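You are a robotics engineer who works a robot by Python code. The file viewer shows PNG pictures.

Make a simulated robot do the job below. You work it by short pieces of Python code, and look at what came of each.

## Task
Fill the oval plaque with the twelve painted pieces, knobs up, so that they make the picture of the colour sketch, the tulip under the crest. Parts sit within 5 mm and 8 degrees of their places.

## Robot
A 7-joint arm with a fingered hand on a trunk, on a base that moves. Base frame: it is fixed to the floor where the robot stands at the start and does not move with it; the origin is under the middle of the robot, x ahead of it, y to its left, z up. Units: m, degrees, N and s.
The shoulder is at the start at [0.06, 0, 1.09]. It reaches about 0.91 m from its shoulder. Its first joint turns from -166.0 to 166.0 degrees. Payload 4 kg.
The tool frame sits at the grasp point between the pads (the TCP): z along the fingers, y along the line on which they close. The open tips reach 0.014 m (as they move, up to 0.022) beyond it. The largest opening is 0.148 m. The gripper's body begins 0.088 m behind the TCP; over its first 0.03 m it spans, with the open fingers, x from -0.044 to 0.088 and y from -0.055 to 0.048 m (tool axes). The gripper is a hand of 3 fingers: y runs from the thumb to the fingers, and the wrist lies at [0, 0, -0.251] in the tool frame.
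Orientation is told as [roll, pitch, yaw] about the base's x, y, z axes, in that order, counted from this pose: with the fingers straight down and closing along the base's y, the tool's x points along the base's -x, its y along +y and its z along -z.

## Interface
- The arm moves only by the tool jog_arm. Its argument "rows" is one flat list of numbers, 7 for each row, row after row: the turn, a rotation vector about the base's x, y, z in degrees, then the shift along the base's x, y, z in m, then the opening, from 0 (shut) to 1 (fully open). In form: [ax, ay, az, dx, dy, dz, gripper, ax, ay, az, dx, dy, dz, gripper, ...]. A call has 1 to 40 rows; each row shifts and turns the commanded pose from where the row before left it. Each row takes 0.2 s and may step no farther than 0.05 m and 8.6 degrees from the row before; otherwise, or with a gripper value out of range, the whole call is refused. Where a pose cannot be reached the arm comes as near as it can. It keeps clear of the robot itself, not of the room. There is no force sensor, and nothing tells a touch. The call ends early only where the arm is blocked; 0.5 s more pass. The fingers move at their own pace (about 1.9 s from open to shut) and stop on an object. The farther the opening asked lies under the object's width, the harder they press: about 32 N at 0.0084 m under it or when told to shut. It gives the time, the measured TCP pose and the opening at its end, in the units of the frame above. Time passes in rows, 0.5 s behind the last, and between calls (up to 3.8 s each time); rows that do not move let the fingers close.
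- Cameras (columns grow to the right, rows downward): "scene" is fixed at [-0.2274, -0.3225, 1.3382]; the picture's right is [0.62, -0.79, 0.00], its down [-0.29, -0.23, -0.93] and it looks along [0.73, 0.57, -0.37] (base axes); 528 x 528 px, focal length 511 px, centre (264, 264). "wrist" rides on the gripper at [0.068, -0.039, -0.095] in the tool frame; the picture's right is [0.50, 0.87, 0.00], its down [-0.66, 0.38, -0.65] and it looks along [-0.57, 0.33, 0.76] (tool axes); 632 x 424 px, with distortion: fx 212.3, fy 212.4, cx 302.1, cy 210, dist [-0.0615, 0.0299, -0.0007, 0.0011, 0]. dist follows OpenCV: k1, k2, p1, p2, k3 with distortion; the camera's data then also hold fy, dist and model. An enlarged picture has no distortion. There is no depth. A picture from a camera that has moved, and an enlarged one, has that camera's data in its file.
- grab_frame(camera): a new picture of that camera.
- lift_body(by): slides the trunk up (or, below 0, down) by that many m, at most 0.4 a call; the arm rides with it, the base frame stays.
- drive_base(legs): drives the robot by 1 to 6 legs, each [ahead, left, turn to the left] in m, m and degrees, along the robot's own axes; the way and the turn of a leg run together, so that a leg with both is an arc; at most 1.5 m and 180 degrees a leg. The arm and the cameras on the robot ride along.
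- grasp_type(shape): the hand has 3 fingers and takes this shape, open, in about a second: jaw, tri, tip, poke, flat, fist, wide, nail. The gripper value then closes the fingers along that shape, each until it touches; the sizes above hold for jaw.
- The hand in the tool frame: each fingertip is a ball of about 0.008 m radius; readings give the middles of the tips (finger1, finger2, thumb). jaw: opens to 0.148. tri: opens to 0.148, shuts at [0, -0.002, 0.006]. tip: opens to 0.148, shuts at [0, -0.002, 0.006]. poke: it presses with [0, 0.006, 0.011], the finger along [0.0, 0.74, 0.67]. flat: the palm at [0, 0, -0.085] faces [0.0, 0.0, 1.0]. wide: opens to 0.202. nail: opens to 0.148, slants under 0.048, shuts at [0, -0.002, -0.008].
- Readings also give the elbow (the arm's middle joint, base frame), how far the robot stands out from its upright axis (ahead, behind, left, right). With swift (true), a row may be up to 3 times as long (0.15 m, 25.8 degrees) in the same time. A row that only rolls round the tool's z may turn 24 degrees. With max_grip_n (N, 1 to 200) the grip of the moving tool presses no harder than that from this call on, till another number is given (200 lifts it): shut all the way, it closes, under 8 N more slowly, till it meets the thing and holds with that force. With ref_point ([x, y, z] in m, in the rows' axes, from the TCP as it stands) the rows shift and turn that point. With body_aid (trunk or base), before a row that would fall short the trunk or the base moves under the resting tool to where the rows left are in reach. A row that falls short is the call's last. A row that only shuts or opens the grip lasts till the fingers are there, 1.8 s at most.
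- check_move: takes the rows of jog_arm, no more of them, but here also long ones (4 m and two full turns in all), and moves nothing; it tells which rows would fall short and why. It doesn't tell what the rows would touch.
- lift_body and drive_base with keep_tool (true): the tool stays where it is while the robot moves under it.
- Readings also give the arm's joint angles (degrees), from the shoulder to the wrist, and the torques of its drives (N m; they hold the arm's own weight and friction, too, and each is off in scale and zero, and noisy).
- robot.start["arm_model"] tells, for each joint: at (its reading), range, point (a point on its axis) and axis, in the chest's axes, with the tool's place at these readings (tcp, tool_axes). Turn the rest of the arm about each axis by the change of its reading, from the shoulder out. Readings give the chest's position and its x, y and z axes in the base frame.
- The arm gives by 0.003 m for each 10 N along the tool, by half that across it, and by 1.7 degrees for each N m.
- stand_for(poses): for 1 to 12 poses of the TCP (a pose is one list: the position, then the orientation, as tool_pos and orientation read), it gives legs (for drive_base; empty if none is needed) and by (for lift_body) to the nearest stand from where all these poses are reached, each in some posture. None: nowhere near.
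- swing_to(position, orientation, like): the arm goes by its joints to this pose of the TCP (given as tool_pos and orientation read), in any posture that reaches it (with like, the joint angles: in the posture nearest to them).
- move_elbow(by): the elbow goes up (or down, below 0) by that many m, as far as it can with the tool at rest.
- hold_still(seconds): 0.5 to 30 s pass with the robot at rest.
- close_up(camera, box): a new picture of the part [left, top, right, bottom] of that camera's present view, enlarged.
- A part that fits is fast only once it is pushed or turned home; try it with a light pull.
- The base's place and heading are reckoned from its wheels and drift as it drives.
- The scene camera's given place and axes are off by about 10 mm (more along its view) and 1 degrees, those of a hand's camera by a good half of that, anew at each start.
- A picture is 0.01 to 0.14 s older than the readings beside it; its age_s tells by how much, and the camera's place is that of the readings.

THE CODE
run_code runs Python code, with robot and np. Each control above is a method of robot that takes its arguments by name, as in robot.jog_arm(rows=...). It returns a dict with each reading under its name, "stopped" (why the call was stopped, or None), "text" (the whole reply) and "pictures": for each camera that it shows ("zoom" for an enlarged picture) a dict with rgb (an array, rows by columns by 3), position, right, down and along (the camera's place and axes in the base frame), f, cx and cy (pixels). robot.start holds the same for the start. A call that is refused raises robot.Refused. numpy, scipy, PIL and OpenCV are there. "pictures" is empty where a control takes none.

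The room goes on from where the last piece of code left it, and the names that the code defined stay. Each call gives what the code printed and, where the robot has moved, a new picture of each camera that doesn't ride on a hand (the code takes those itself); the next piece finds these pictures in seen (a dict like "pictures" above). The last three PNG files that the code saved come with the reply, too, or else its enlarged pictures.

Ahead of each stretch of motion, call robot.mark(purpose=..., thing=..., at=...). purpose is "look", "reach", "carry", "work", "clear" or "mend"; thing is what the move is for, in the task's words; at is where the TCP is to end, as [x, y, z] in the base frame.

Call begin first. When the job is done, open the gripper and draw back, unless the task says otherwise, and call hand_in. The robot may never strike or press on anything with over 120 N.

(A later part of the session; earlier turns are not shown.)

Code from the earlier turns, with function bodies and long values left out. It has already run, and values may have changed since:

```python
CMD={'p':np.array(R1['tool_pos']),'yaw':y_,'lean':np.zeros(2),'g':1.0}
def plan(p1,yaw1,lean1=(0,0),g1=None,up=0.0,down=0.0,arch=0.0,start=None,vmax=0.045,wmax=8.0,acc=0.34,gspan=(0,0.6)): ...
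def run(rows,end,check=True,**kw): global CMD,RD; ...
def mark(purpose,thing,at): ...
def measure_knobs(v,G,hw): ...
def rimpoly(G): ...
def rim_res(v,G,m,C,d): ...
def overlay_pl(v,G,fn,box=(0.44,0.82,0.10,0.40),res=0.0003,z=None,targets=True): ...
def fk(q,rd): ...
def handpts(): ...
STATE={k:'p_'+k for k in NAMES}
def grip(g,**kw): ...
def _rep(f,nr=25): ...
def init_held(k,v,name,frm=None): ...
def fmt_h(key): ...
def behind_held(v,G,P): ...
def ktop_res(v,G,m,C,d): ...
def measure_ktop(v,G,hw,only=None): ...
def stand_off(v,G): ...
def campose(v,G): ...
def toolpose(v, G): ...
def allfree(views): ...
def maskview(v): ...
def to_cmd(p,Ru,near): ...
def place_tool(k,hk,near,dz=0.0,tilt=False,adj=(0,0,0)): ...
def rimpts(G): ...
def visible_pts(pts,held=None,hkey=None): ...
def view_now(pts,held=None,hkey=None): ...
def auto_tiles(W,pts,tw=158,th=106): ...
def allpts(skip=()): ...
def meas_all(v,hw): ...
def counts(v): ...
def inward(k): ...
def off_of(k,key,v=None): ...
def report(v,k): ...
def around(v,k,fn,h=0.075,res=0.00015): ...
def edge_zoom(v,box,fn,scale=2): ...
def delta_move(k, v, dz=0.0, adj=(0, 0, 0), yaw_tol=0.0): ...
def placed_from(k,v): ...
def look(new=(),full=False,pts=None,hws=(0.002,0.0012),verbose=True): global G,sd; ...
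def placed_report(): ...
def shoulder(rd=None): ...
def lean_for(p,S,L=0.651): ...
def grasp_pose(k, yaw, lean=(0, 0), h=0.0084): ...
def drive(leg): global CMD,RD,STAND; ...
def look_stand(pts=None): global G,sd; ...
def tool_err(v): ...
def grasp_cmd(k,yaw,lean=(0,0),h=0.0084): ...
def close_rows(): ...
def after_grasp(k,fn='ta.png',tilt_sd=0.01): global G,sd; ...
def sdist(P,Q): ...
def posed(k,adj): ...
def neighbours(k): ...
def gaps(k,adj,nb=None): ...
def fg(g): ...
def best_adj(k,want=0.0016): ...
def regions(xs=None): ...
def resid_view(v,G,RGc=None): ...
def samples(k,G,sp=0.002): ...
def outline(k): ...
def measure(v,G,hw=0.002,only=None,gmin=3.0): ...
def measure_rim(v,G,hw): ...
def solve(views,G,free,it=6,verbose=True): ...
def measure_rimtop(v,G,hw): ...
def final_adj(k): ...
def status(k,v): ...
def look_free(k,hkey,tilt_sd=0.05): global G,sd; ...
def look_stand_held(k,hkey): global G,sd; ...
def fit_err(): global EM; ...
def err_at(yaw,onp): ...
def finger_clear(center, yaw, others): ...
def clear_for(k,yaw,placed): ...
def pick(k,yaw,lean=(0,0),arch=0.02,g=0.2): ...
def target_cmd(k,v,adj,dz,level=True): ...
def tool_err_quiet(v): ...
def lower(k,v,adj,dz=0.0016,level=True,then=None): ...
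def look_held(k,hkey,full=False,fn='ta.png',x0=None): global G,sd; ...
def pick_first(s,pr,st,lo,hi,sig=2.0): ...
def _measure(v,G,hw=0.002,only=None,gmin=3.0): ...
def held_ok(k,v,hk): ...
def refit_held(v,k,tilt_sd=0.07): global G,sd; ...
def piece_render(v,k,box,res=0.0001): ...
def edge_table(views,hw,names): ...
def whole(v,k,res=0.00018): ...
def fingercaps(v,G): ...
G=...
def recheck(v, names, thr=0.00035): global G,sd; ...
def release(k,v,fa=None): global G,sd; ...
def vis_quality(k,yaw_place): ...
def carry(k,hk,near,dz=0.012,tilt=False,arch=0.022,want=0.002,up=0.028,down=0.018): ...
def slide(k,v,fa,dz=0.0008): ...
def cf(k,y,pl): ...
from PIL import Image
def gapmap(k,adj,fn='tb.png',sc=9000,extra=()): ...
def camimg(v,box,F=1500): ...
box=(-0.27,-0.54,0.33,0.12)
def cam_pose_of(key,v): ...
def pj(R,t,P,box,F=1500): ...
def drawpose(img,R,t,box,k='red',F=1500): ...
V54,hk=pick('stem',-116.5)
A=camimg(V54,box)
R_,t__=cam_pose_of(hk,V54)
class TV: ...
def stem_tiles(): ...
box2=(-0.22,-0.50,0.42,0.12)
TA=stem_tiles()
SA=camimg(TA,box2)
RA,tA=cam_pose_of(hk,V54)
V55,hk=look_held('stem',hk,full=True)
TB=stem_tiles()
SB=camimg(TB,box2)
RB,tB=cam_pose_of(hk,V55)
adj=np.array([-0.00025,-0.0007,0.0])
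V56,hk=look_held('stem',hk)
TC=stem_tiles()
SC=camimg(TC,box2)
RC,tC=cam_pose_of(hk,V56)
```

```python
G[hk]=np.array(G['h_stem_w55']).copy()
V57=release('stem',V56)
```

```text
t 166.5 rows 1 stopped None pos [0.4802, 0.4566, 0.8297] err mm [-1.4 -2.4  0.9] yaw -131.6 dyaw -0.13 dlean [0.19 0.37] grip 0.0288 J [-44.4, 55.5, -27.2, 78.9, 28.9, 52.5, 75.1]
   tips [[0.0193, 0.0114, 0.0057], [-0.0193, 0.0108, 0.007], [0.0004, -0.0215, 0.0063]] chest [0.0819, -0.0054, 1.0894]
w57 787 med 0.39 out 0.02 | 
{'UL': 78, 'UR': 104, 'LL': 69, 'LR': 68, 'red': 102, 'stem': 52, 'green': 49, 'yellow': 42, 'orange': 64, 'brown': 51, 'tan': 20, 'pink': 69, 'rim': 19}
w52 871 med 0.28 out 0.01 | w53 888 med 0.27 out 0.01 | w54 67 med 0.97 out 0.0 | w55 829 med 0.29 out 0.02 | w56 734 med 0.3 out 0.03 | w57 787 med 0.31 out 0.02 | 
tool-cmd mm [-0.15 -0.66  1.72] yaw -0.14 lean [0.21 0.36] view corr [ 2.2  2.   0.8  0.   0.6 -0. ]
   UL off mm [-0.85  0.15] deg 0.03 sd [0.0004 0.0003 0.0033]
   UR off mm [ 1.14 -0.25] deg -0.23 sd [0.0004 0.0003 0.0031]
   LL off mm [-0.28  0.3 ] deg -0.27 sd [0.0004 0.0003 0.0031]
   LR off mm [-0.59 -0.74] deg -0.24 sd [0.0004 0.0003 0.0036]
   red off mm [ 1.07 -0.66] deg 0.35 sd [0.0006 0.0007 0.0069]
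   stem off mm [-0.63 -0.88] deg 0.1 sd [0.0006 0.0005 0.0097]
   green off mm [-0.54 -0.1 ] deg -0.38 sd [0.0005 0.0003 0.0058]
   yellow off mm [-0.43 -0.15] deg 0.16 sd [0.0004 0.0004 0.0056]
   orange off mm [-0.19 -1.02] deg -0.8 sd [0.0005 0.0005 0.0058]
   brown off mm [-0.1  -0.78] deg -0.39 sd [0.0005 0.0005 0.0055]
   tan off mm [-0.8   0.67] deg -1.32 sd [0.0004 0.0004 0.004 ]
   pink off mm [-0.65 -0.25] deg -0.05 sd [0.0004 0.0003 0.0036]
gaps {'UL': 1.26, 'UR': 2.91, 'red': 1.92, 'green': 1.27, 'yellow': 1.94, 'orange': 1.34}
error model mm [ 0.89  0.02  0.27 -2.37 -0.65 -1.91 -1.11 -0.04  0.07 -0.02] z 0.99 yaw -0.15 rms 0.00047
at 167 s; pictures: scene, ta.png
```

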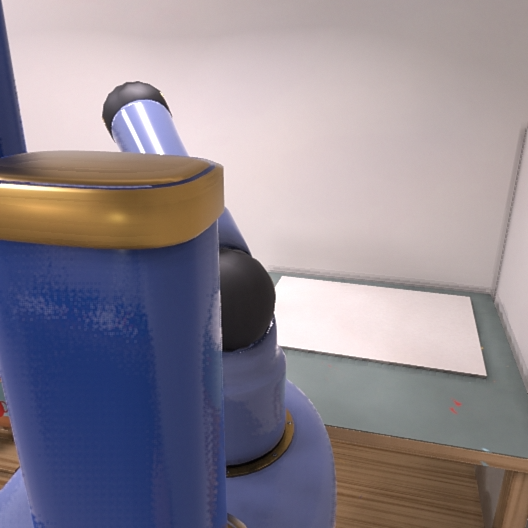

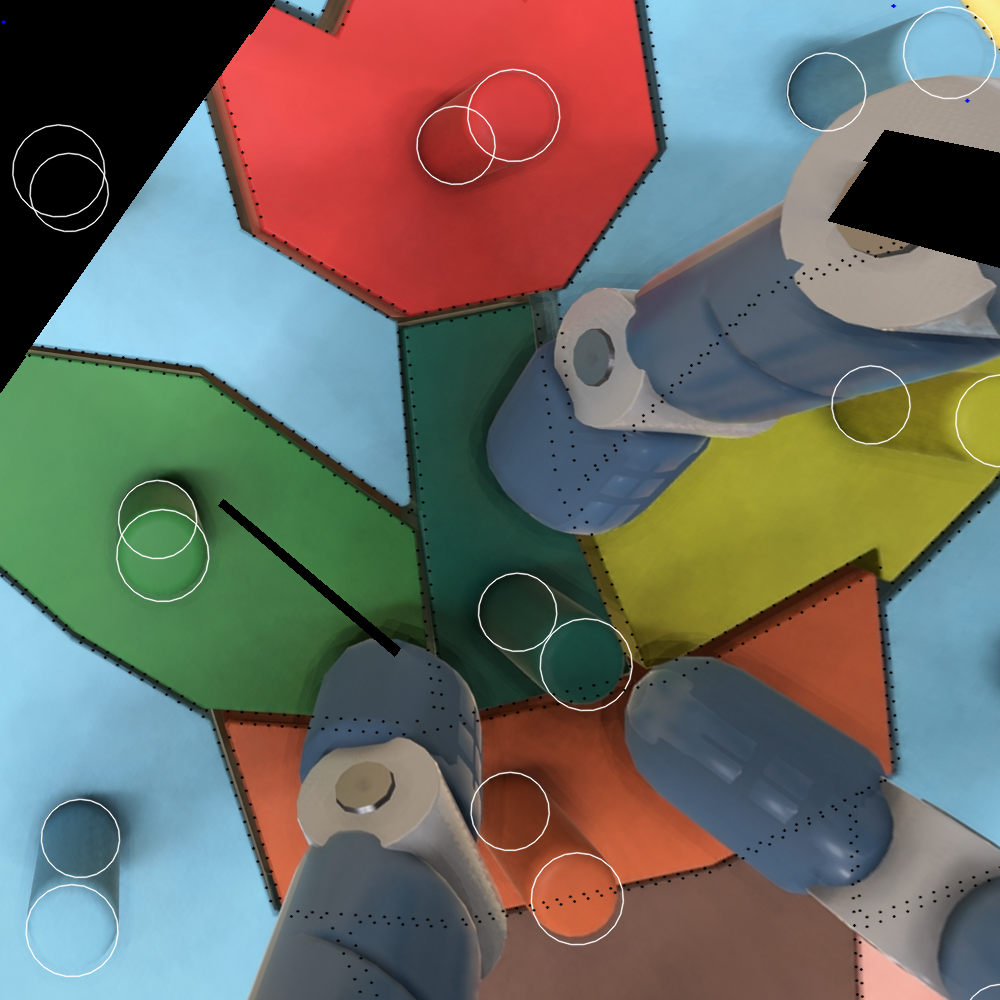

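```python
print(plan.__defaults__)
pF=np.array([0.478,0.470,0.995])
rows,end=plan(pF,CMD['yaw'],(0,0),g1=1.0,up=0.03,gspan=(0.35,1.0))
rr=np.array(rows).reshape(-1,7)
print(np.round(np.c_[np.cumsum(rr[:,3:6],0)*1000,rr[:,6]],2)); print(end)
print(robot.check_move(rows=[float(x) for x in rr.ravel()])['text'])
```

```text
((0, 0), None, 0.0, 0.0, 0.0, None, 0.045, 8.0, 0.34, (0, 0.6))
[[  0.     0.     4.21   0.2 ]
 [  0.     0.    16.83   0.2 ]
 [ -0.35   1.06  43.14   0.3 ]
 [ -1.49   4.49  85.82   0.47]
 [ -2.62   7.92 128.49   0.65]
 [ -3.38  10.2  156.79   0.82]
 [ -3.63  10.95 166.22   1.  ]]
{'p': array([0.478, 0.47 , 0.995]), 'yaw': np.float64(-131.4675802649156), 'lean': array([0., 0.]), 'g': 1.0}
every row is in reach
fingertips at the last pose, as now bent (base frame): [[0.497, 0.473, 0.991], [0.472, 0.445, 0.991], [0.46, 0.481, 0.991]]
at 167 s; pictures: scene
```

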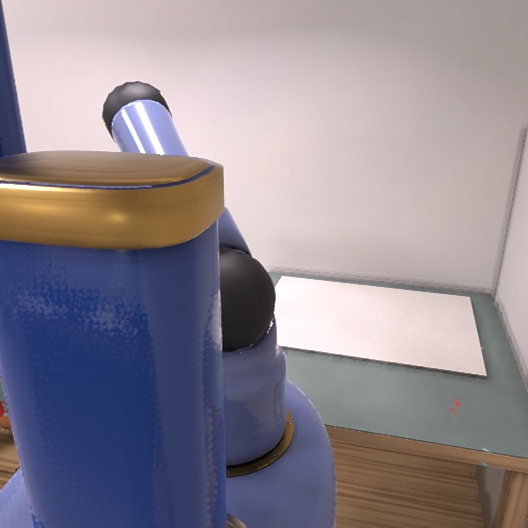

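```python
rows,end=plan(pF,CMD['yaw'],(0,0),g1=1.0,up=0.03,gspan=(0.45,1.0))
print(np.round(np.array(rows).reshape(-1,7)[:,6],2))
mark('clear','the oval plaque with its twelve pieces',pF)
run(rows,end)
r=robot.grab_frame(camera='wrist')
Image.fromarray(r['pictures']['wrist']['rgb']).resize((1264,848),Image.LANCZOS).save('tb.png')
```

```text
[0.2  0.2  0.2  0.38 0.58 0.79 1.  ]
t 168.4 rows 7 stopped None pos [0.4743, 0.4672, 0.9957] err mm [-3.7 -2.8  0.7] yaw -131.6 dyaw -0.13 dlean [0.19 0.37] grip 0.0831 J [-46.5, 43.4, -31.2, 69.9, 22.3, 72.5, 81.2]
   tips [[0.0431, 0.0248, 0.0068], [-0.0421, 0.025, 0.0069], [-0.0001, -0.0498, 0.0068]] chest [0.0819, -0.0054, 1.0894]
at 168 s; pictures: scene, tb.png
```

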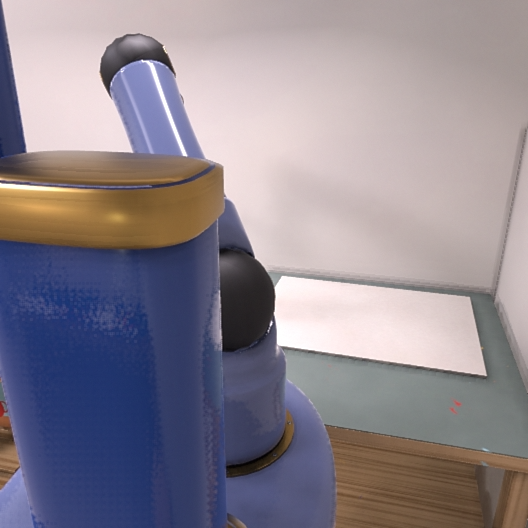

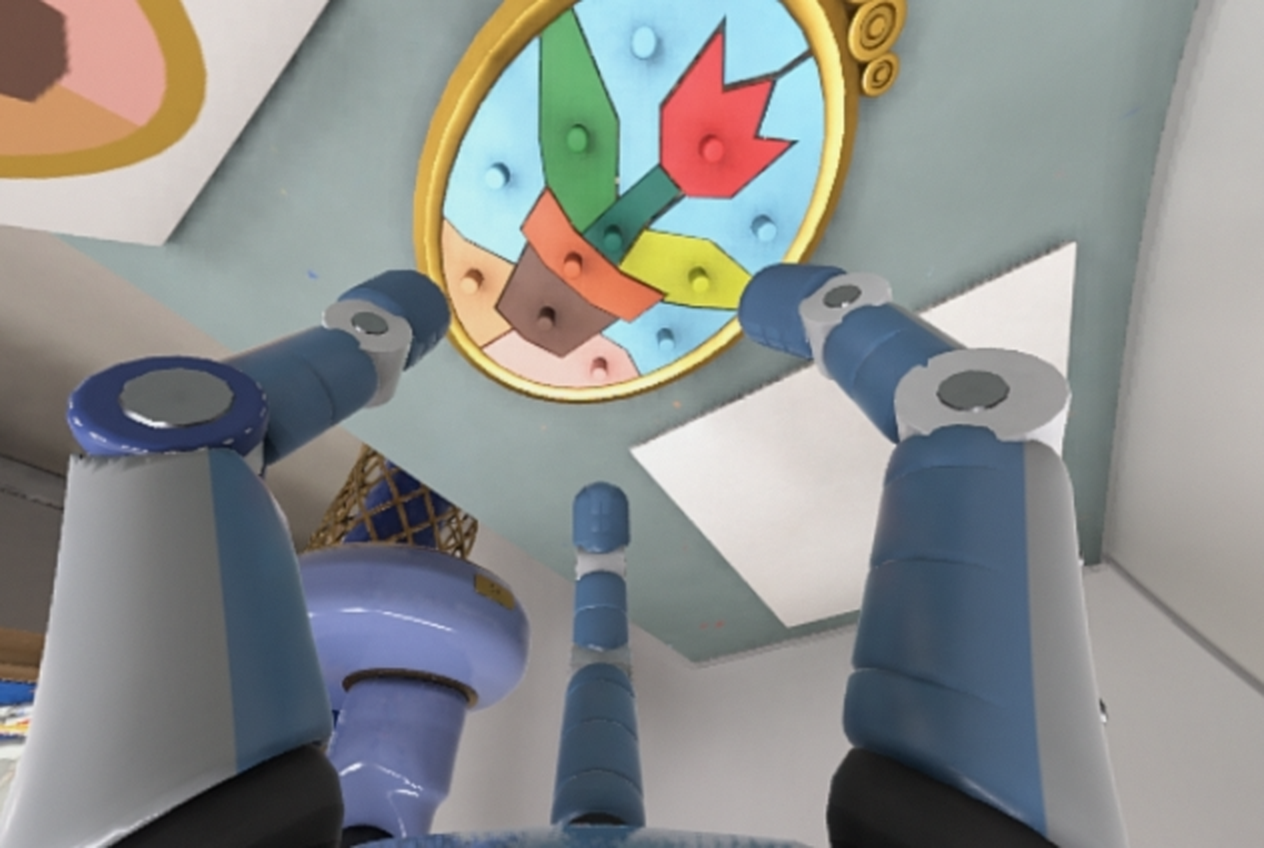

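```python
r=robot.hold_still(seconds=1.0); RD=r
print(r['text'][:400])
V58=look(full=True)
print(counts(V58))
recheck(V58,list(STATE.keys()))
placed_report()
overlay_pl(V58,G,'ta.png',targets=False)
z=robot.close_up(camera='wrist',box=[190,0,460,210])
Image.fromarray(z['pictures']['zoom']['rgb']).resize((int(z['pictures']['zoom']['rgb'].shape[1]*1.8),int(z['pictures']['zoom']['rgb'].shape[0]*1.8)),Image.LANCZOS).save('tb.png')
```

```text
t: 170.1
tool_pos: [0.4743, 0.4672, 0.9958]
orientation: [-0.4, -0.1, -131.6]
grip_width: 0.1481
shape: jaw
fingertips: [[0.0706, 0.0398, 0.0055], [-0.071, 0.0408, 0.0064], [-0.0007, -0.0822, 0.0062]]
joint angles: [-46.5, 43.5, -31.2, 69.8, 22.3, 72.5, 81.2]
joint torques: [0.08, -18.44, -2.24, -6.36, 0.07, -0.06, 0.03]
elbow: [0.2416, 0.2534, 1.3117]
trunk travel left (down, up): [-0.524, 0.066]
w53 888 med 0.27 out 0.01 | w54 67 med 0.95 out 0.0 | w55 829 med 0.29 out 0.02 | w56 734 med 0.29 out 0.03 | w57 787 med 0.32 out 0.02 | w58 1366 med 0.26 out 0.0 | 
{'UL': 120, 'UR': 186, 'LL': 122, 'LR': 125, 'red': 77, 'stem': 68, 'green': 93, 'yellow': 100, 'orange': 122, 'brown': 87, 'tan': 120, 'pink': 146}
{'UL': 120, 'UR': 186, 'LL': 122, 'LR': 125, 'red': 77, 'stem': 68, 'green': 93, 'yellow': 100, 'orange': 122, 'brown': 87, 'tan': 120, 'pink': 146}
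   recheck UL moved mm mean 0.16 max 0.27 
   recheck UR moved mm mean 0.05 max 0.06 
   recheck LL moved mm mean 0.09 max 0.13 
   recheck LR moved mm mean 0.09 max 0.17 
   recheck red moved mm mean 0.11 max 0.17 
   recheck stem moved mm mean 0.17 max 0.28 
   recheck green moved mm mean 0.35 max 0.47 -> new pose
   recheck yellow moved mm mean 0.15 max 0.24 
   recheck orange moved mm mean 0.07 max 0.11 
   recheck brown moved mm mean 0.34 max 0.44 
   recheck tan moved mm mean 0.09 max 0.16 
   recheck pink moved mm mean 0.1 max 0.15 
   UL off mm [-0.85  0.15] deg 0.03 sd 
   UR off mm [ 1.14 -0.25] deg -0.22 sd 
   LL off mm [-0.28  0.31] deg -0.27 sd 
   LR off mm [-0.59 -0.75] deg -0.23 sd 
   red off mm [ 1.06 -0.66] deg 0.34 sd 
   stem off mm [-0.67 -0.88] deg 0.55 sd 
   green off mm [-0.62  0.2 ] deg -0.61 sd 
   yellow off mm [-0.43 -0.15] deg 0.16 sd 
   orange off mm [-0.19 -1.02] deg -0.8 sd 
   brown off mm [-0.11 -0.78] deg -0.39 sd 
   tan off mm [-0.8   0.67] deg -1.31 sd 
   pink off mm [-0.65 -0.25] deg -0.05 sd
at 170 s; pictures: scene, ta.png, tb.png
```

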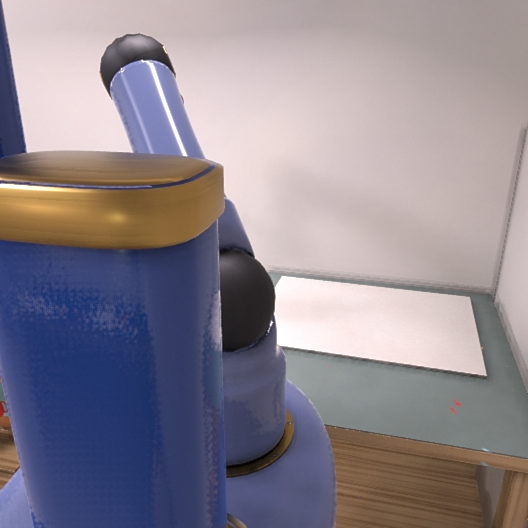

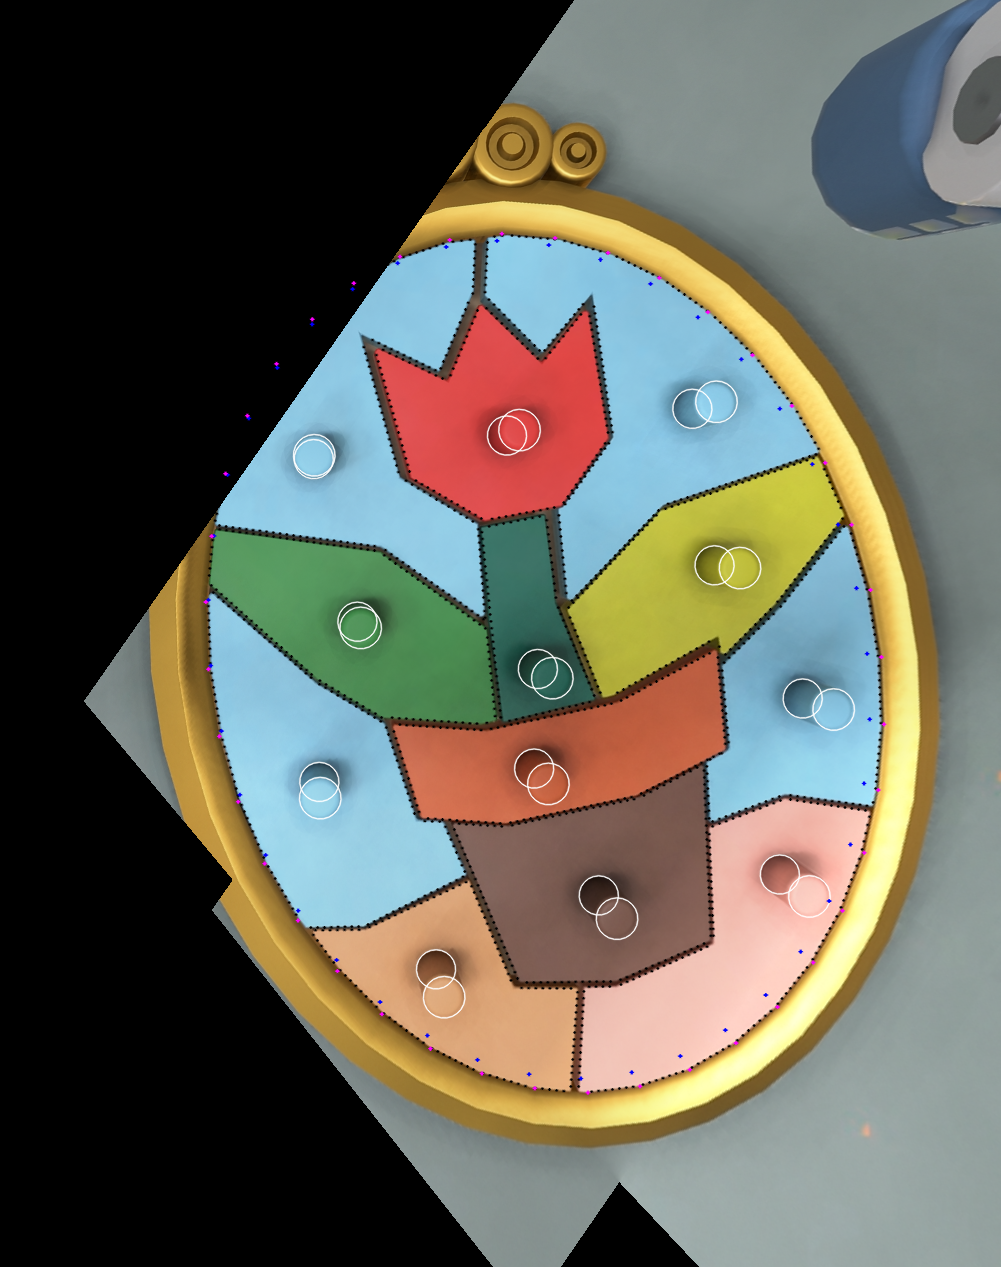

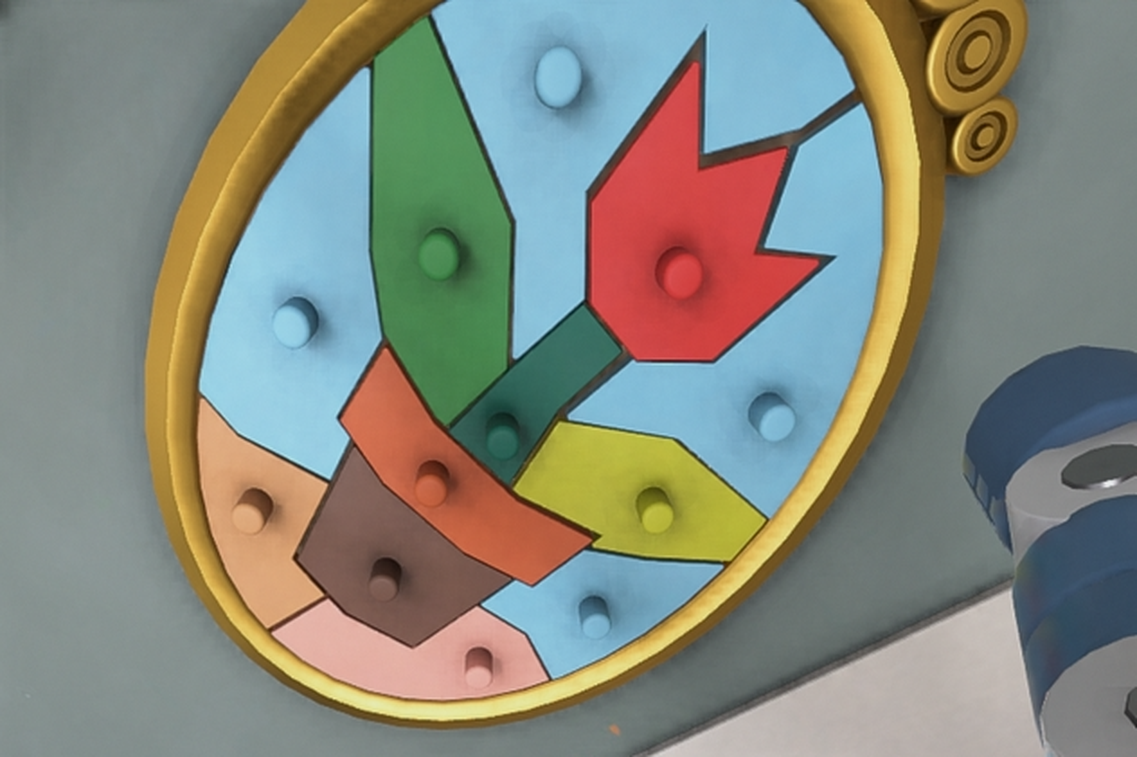

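Request:
hand_in()

```text
Handed in.
```

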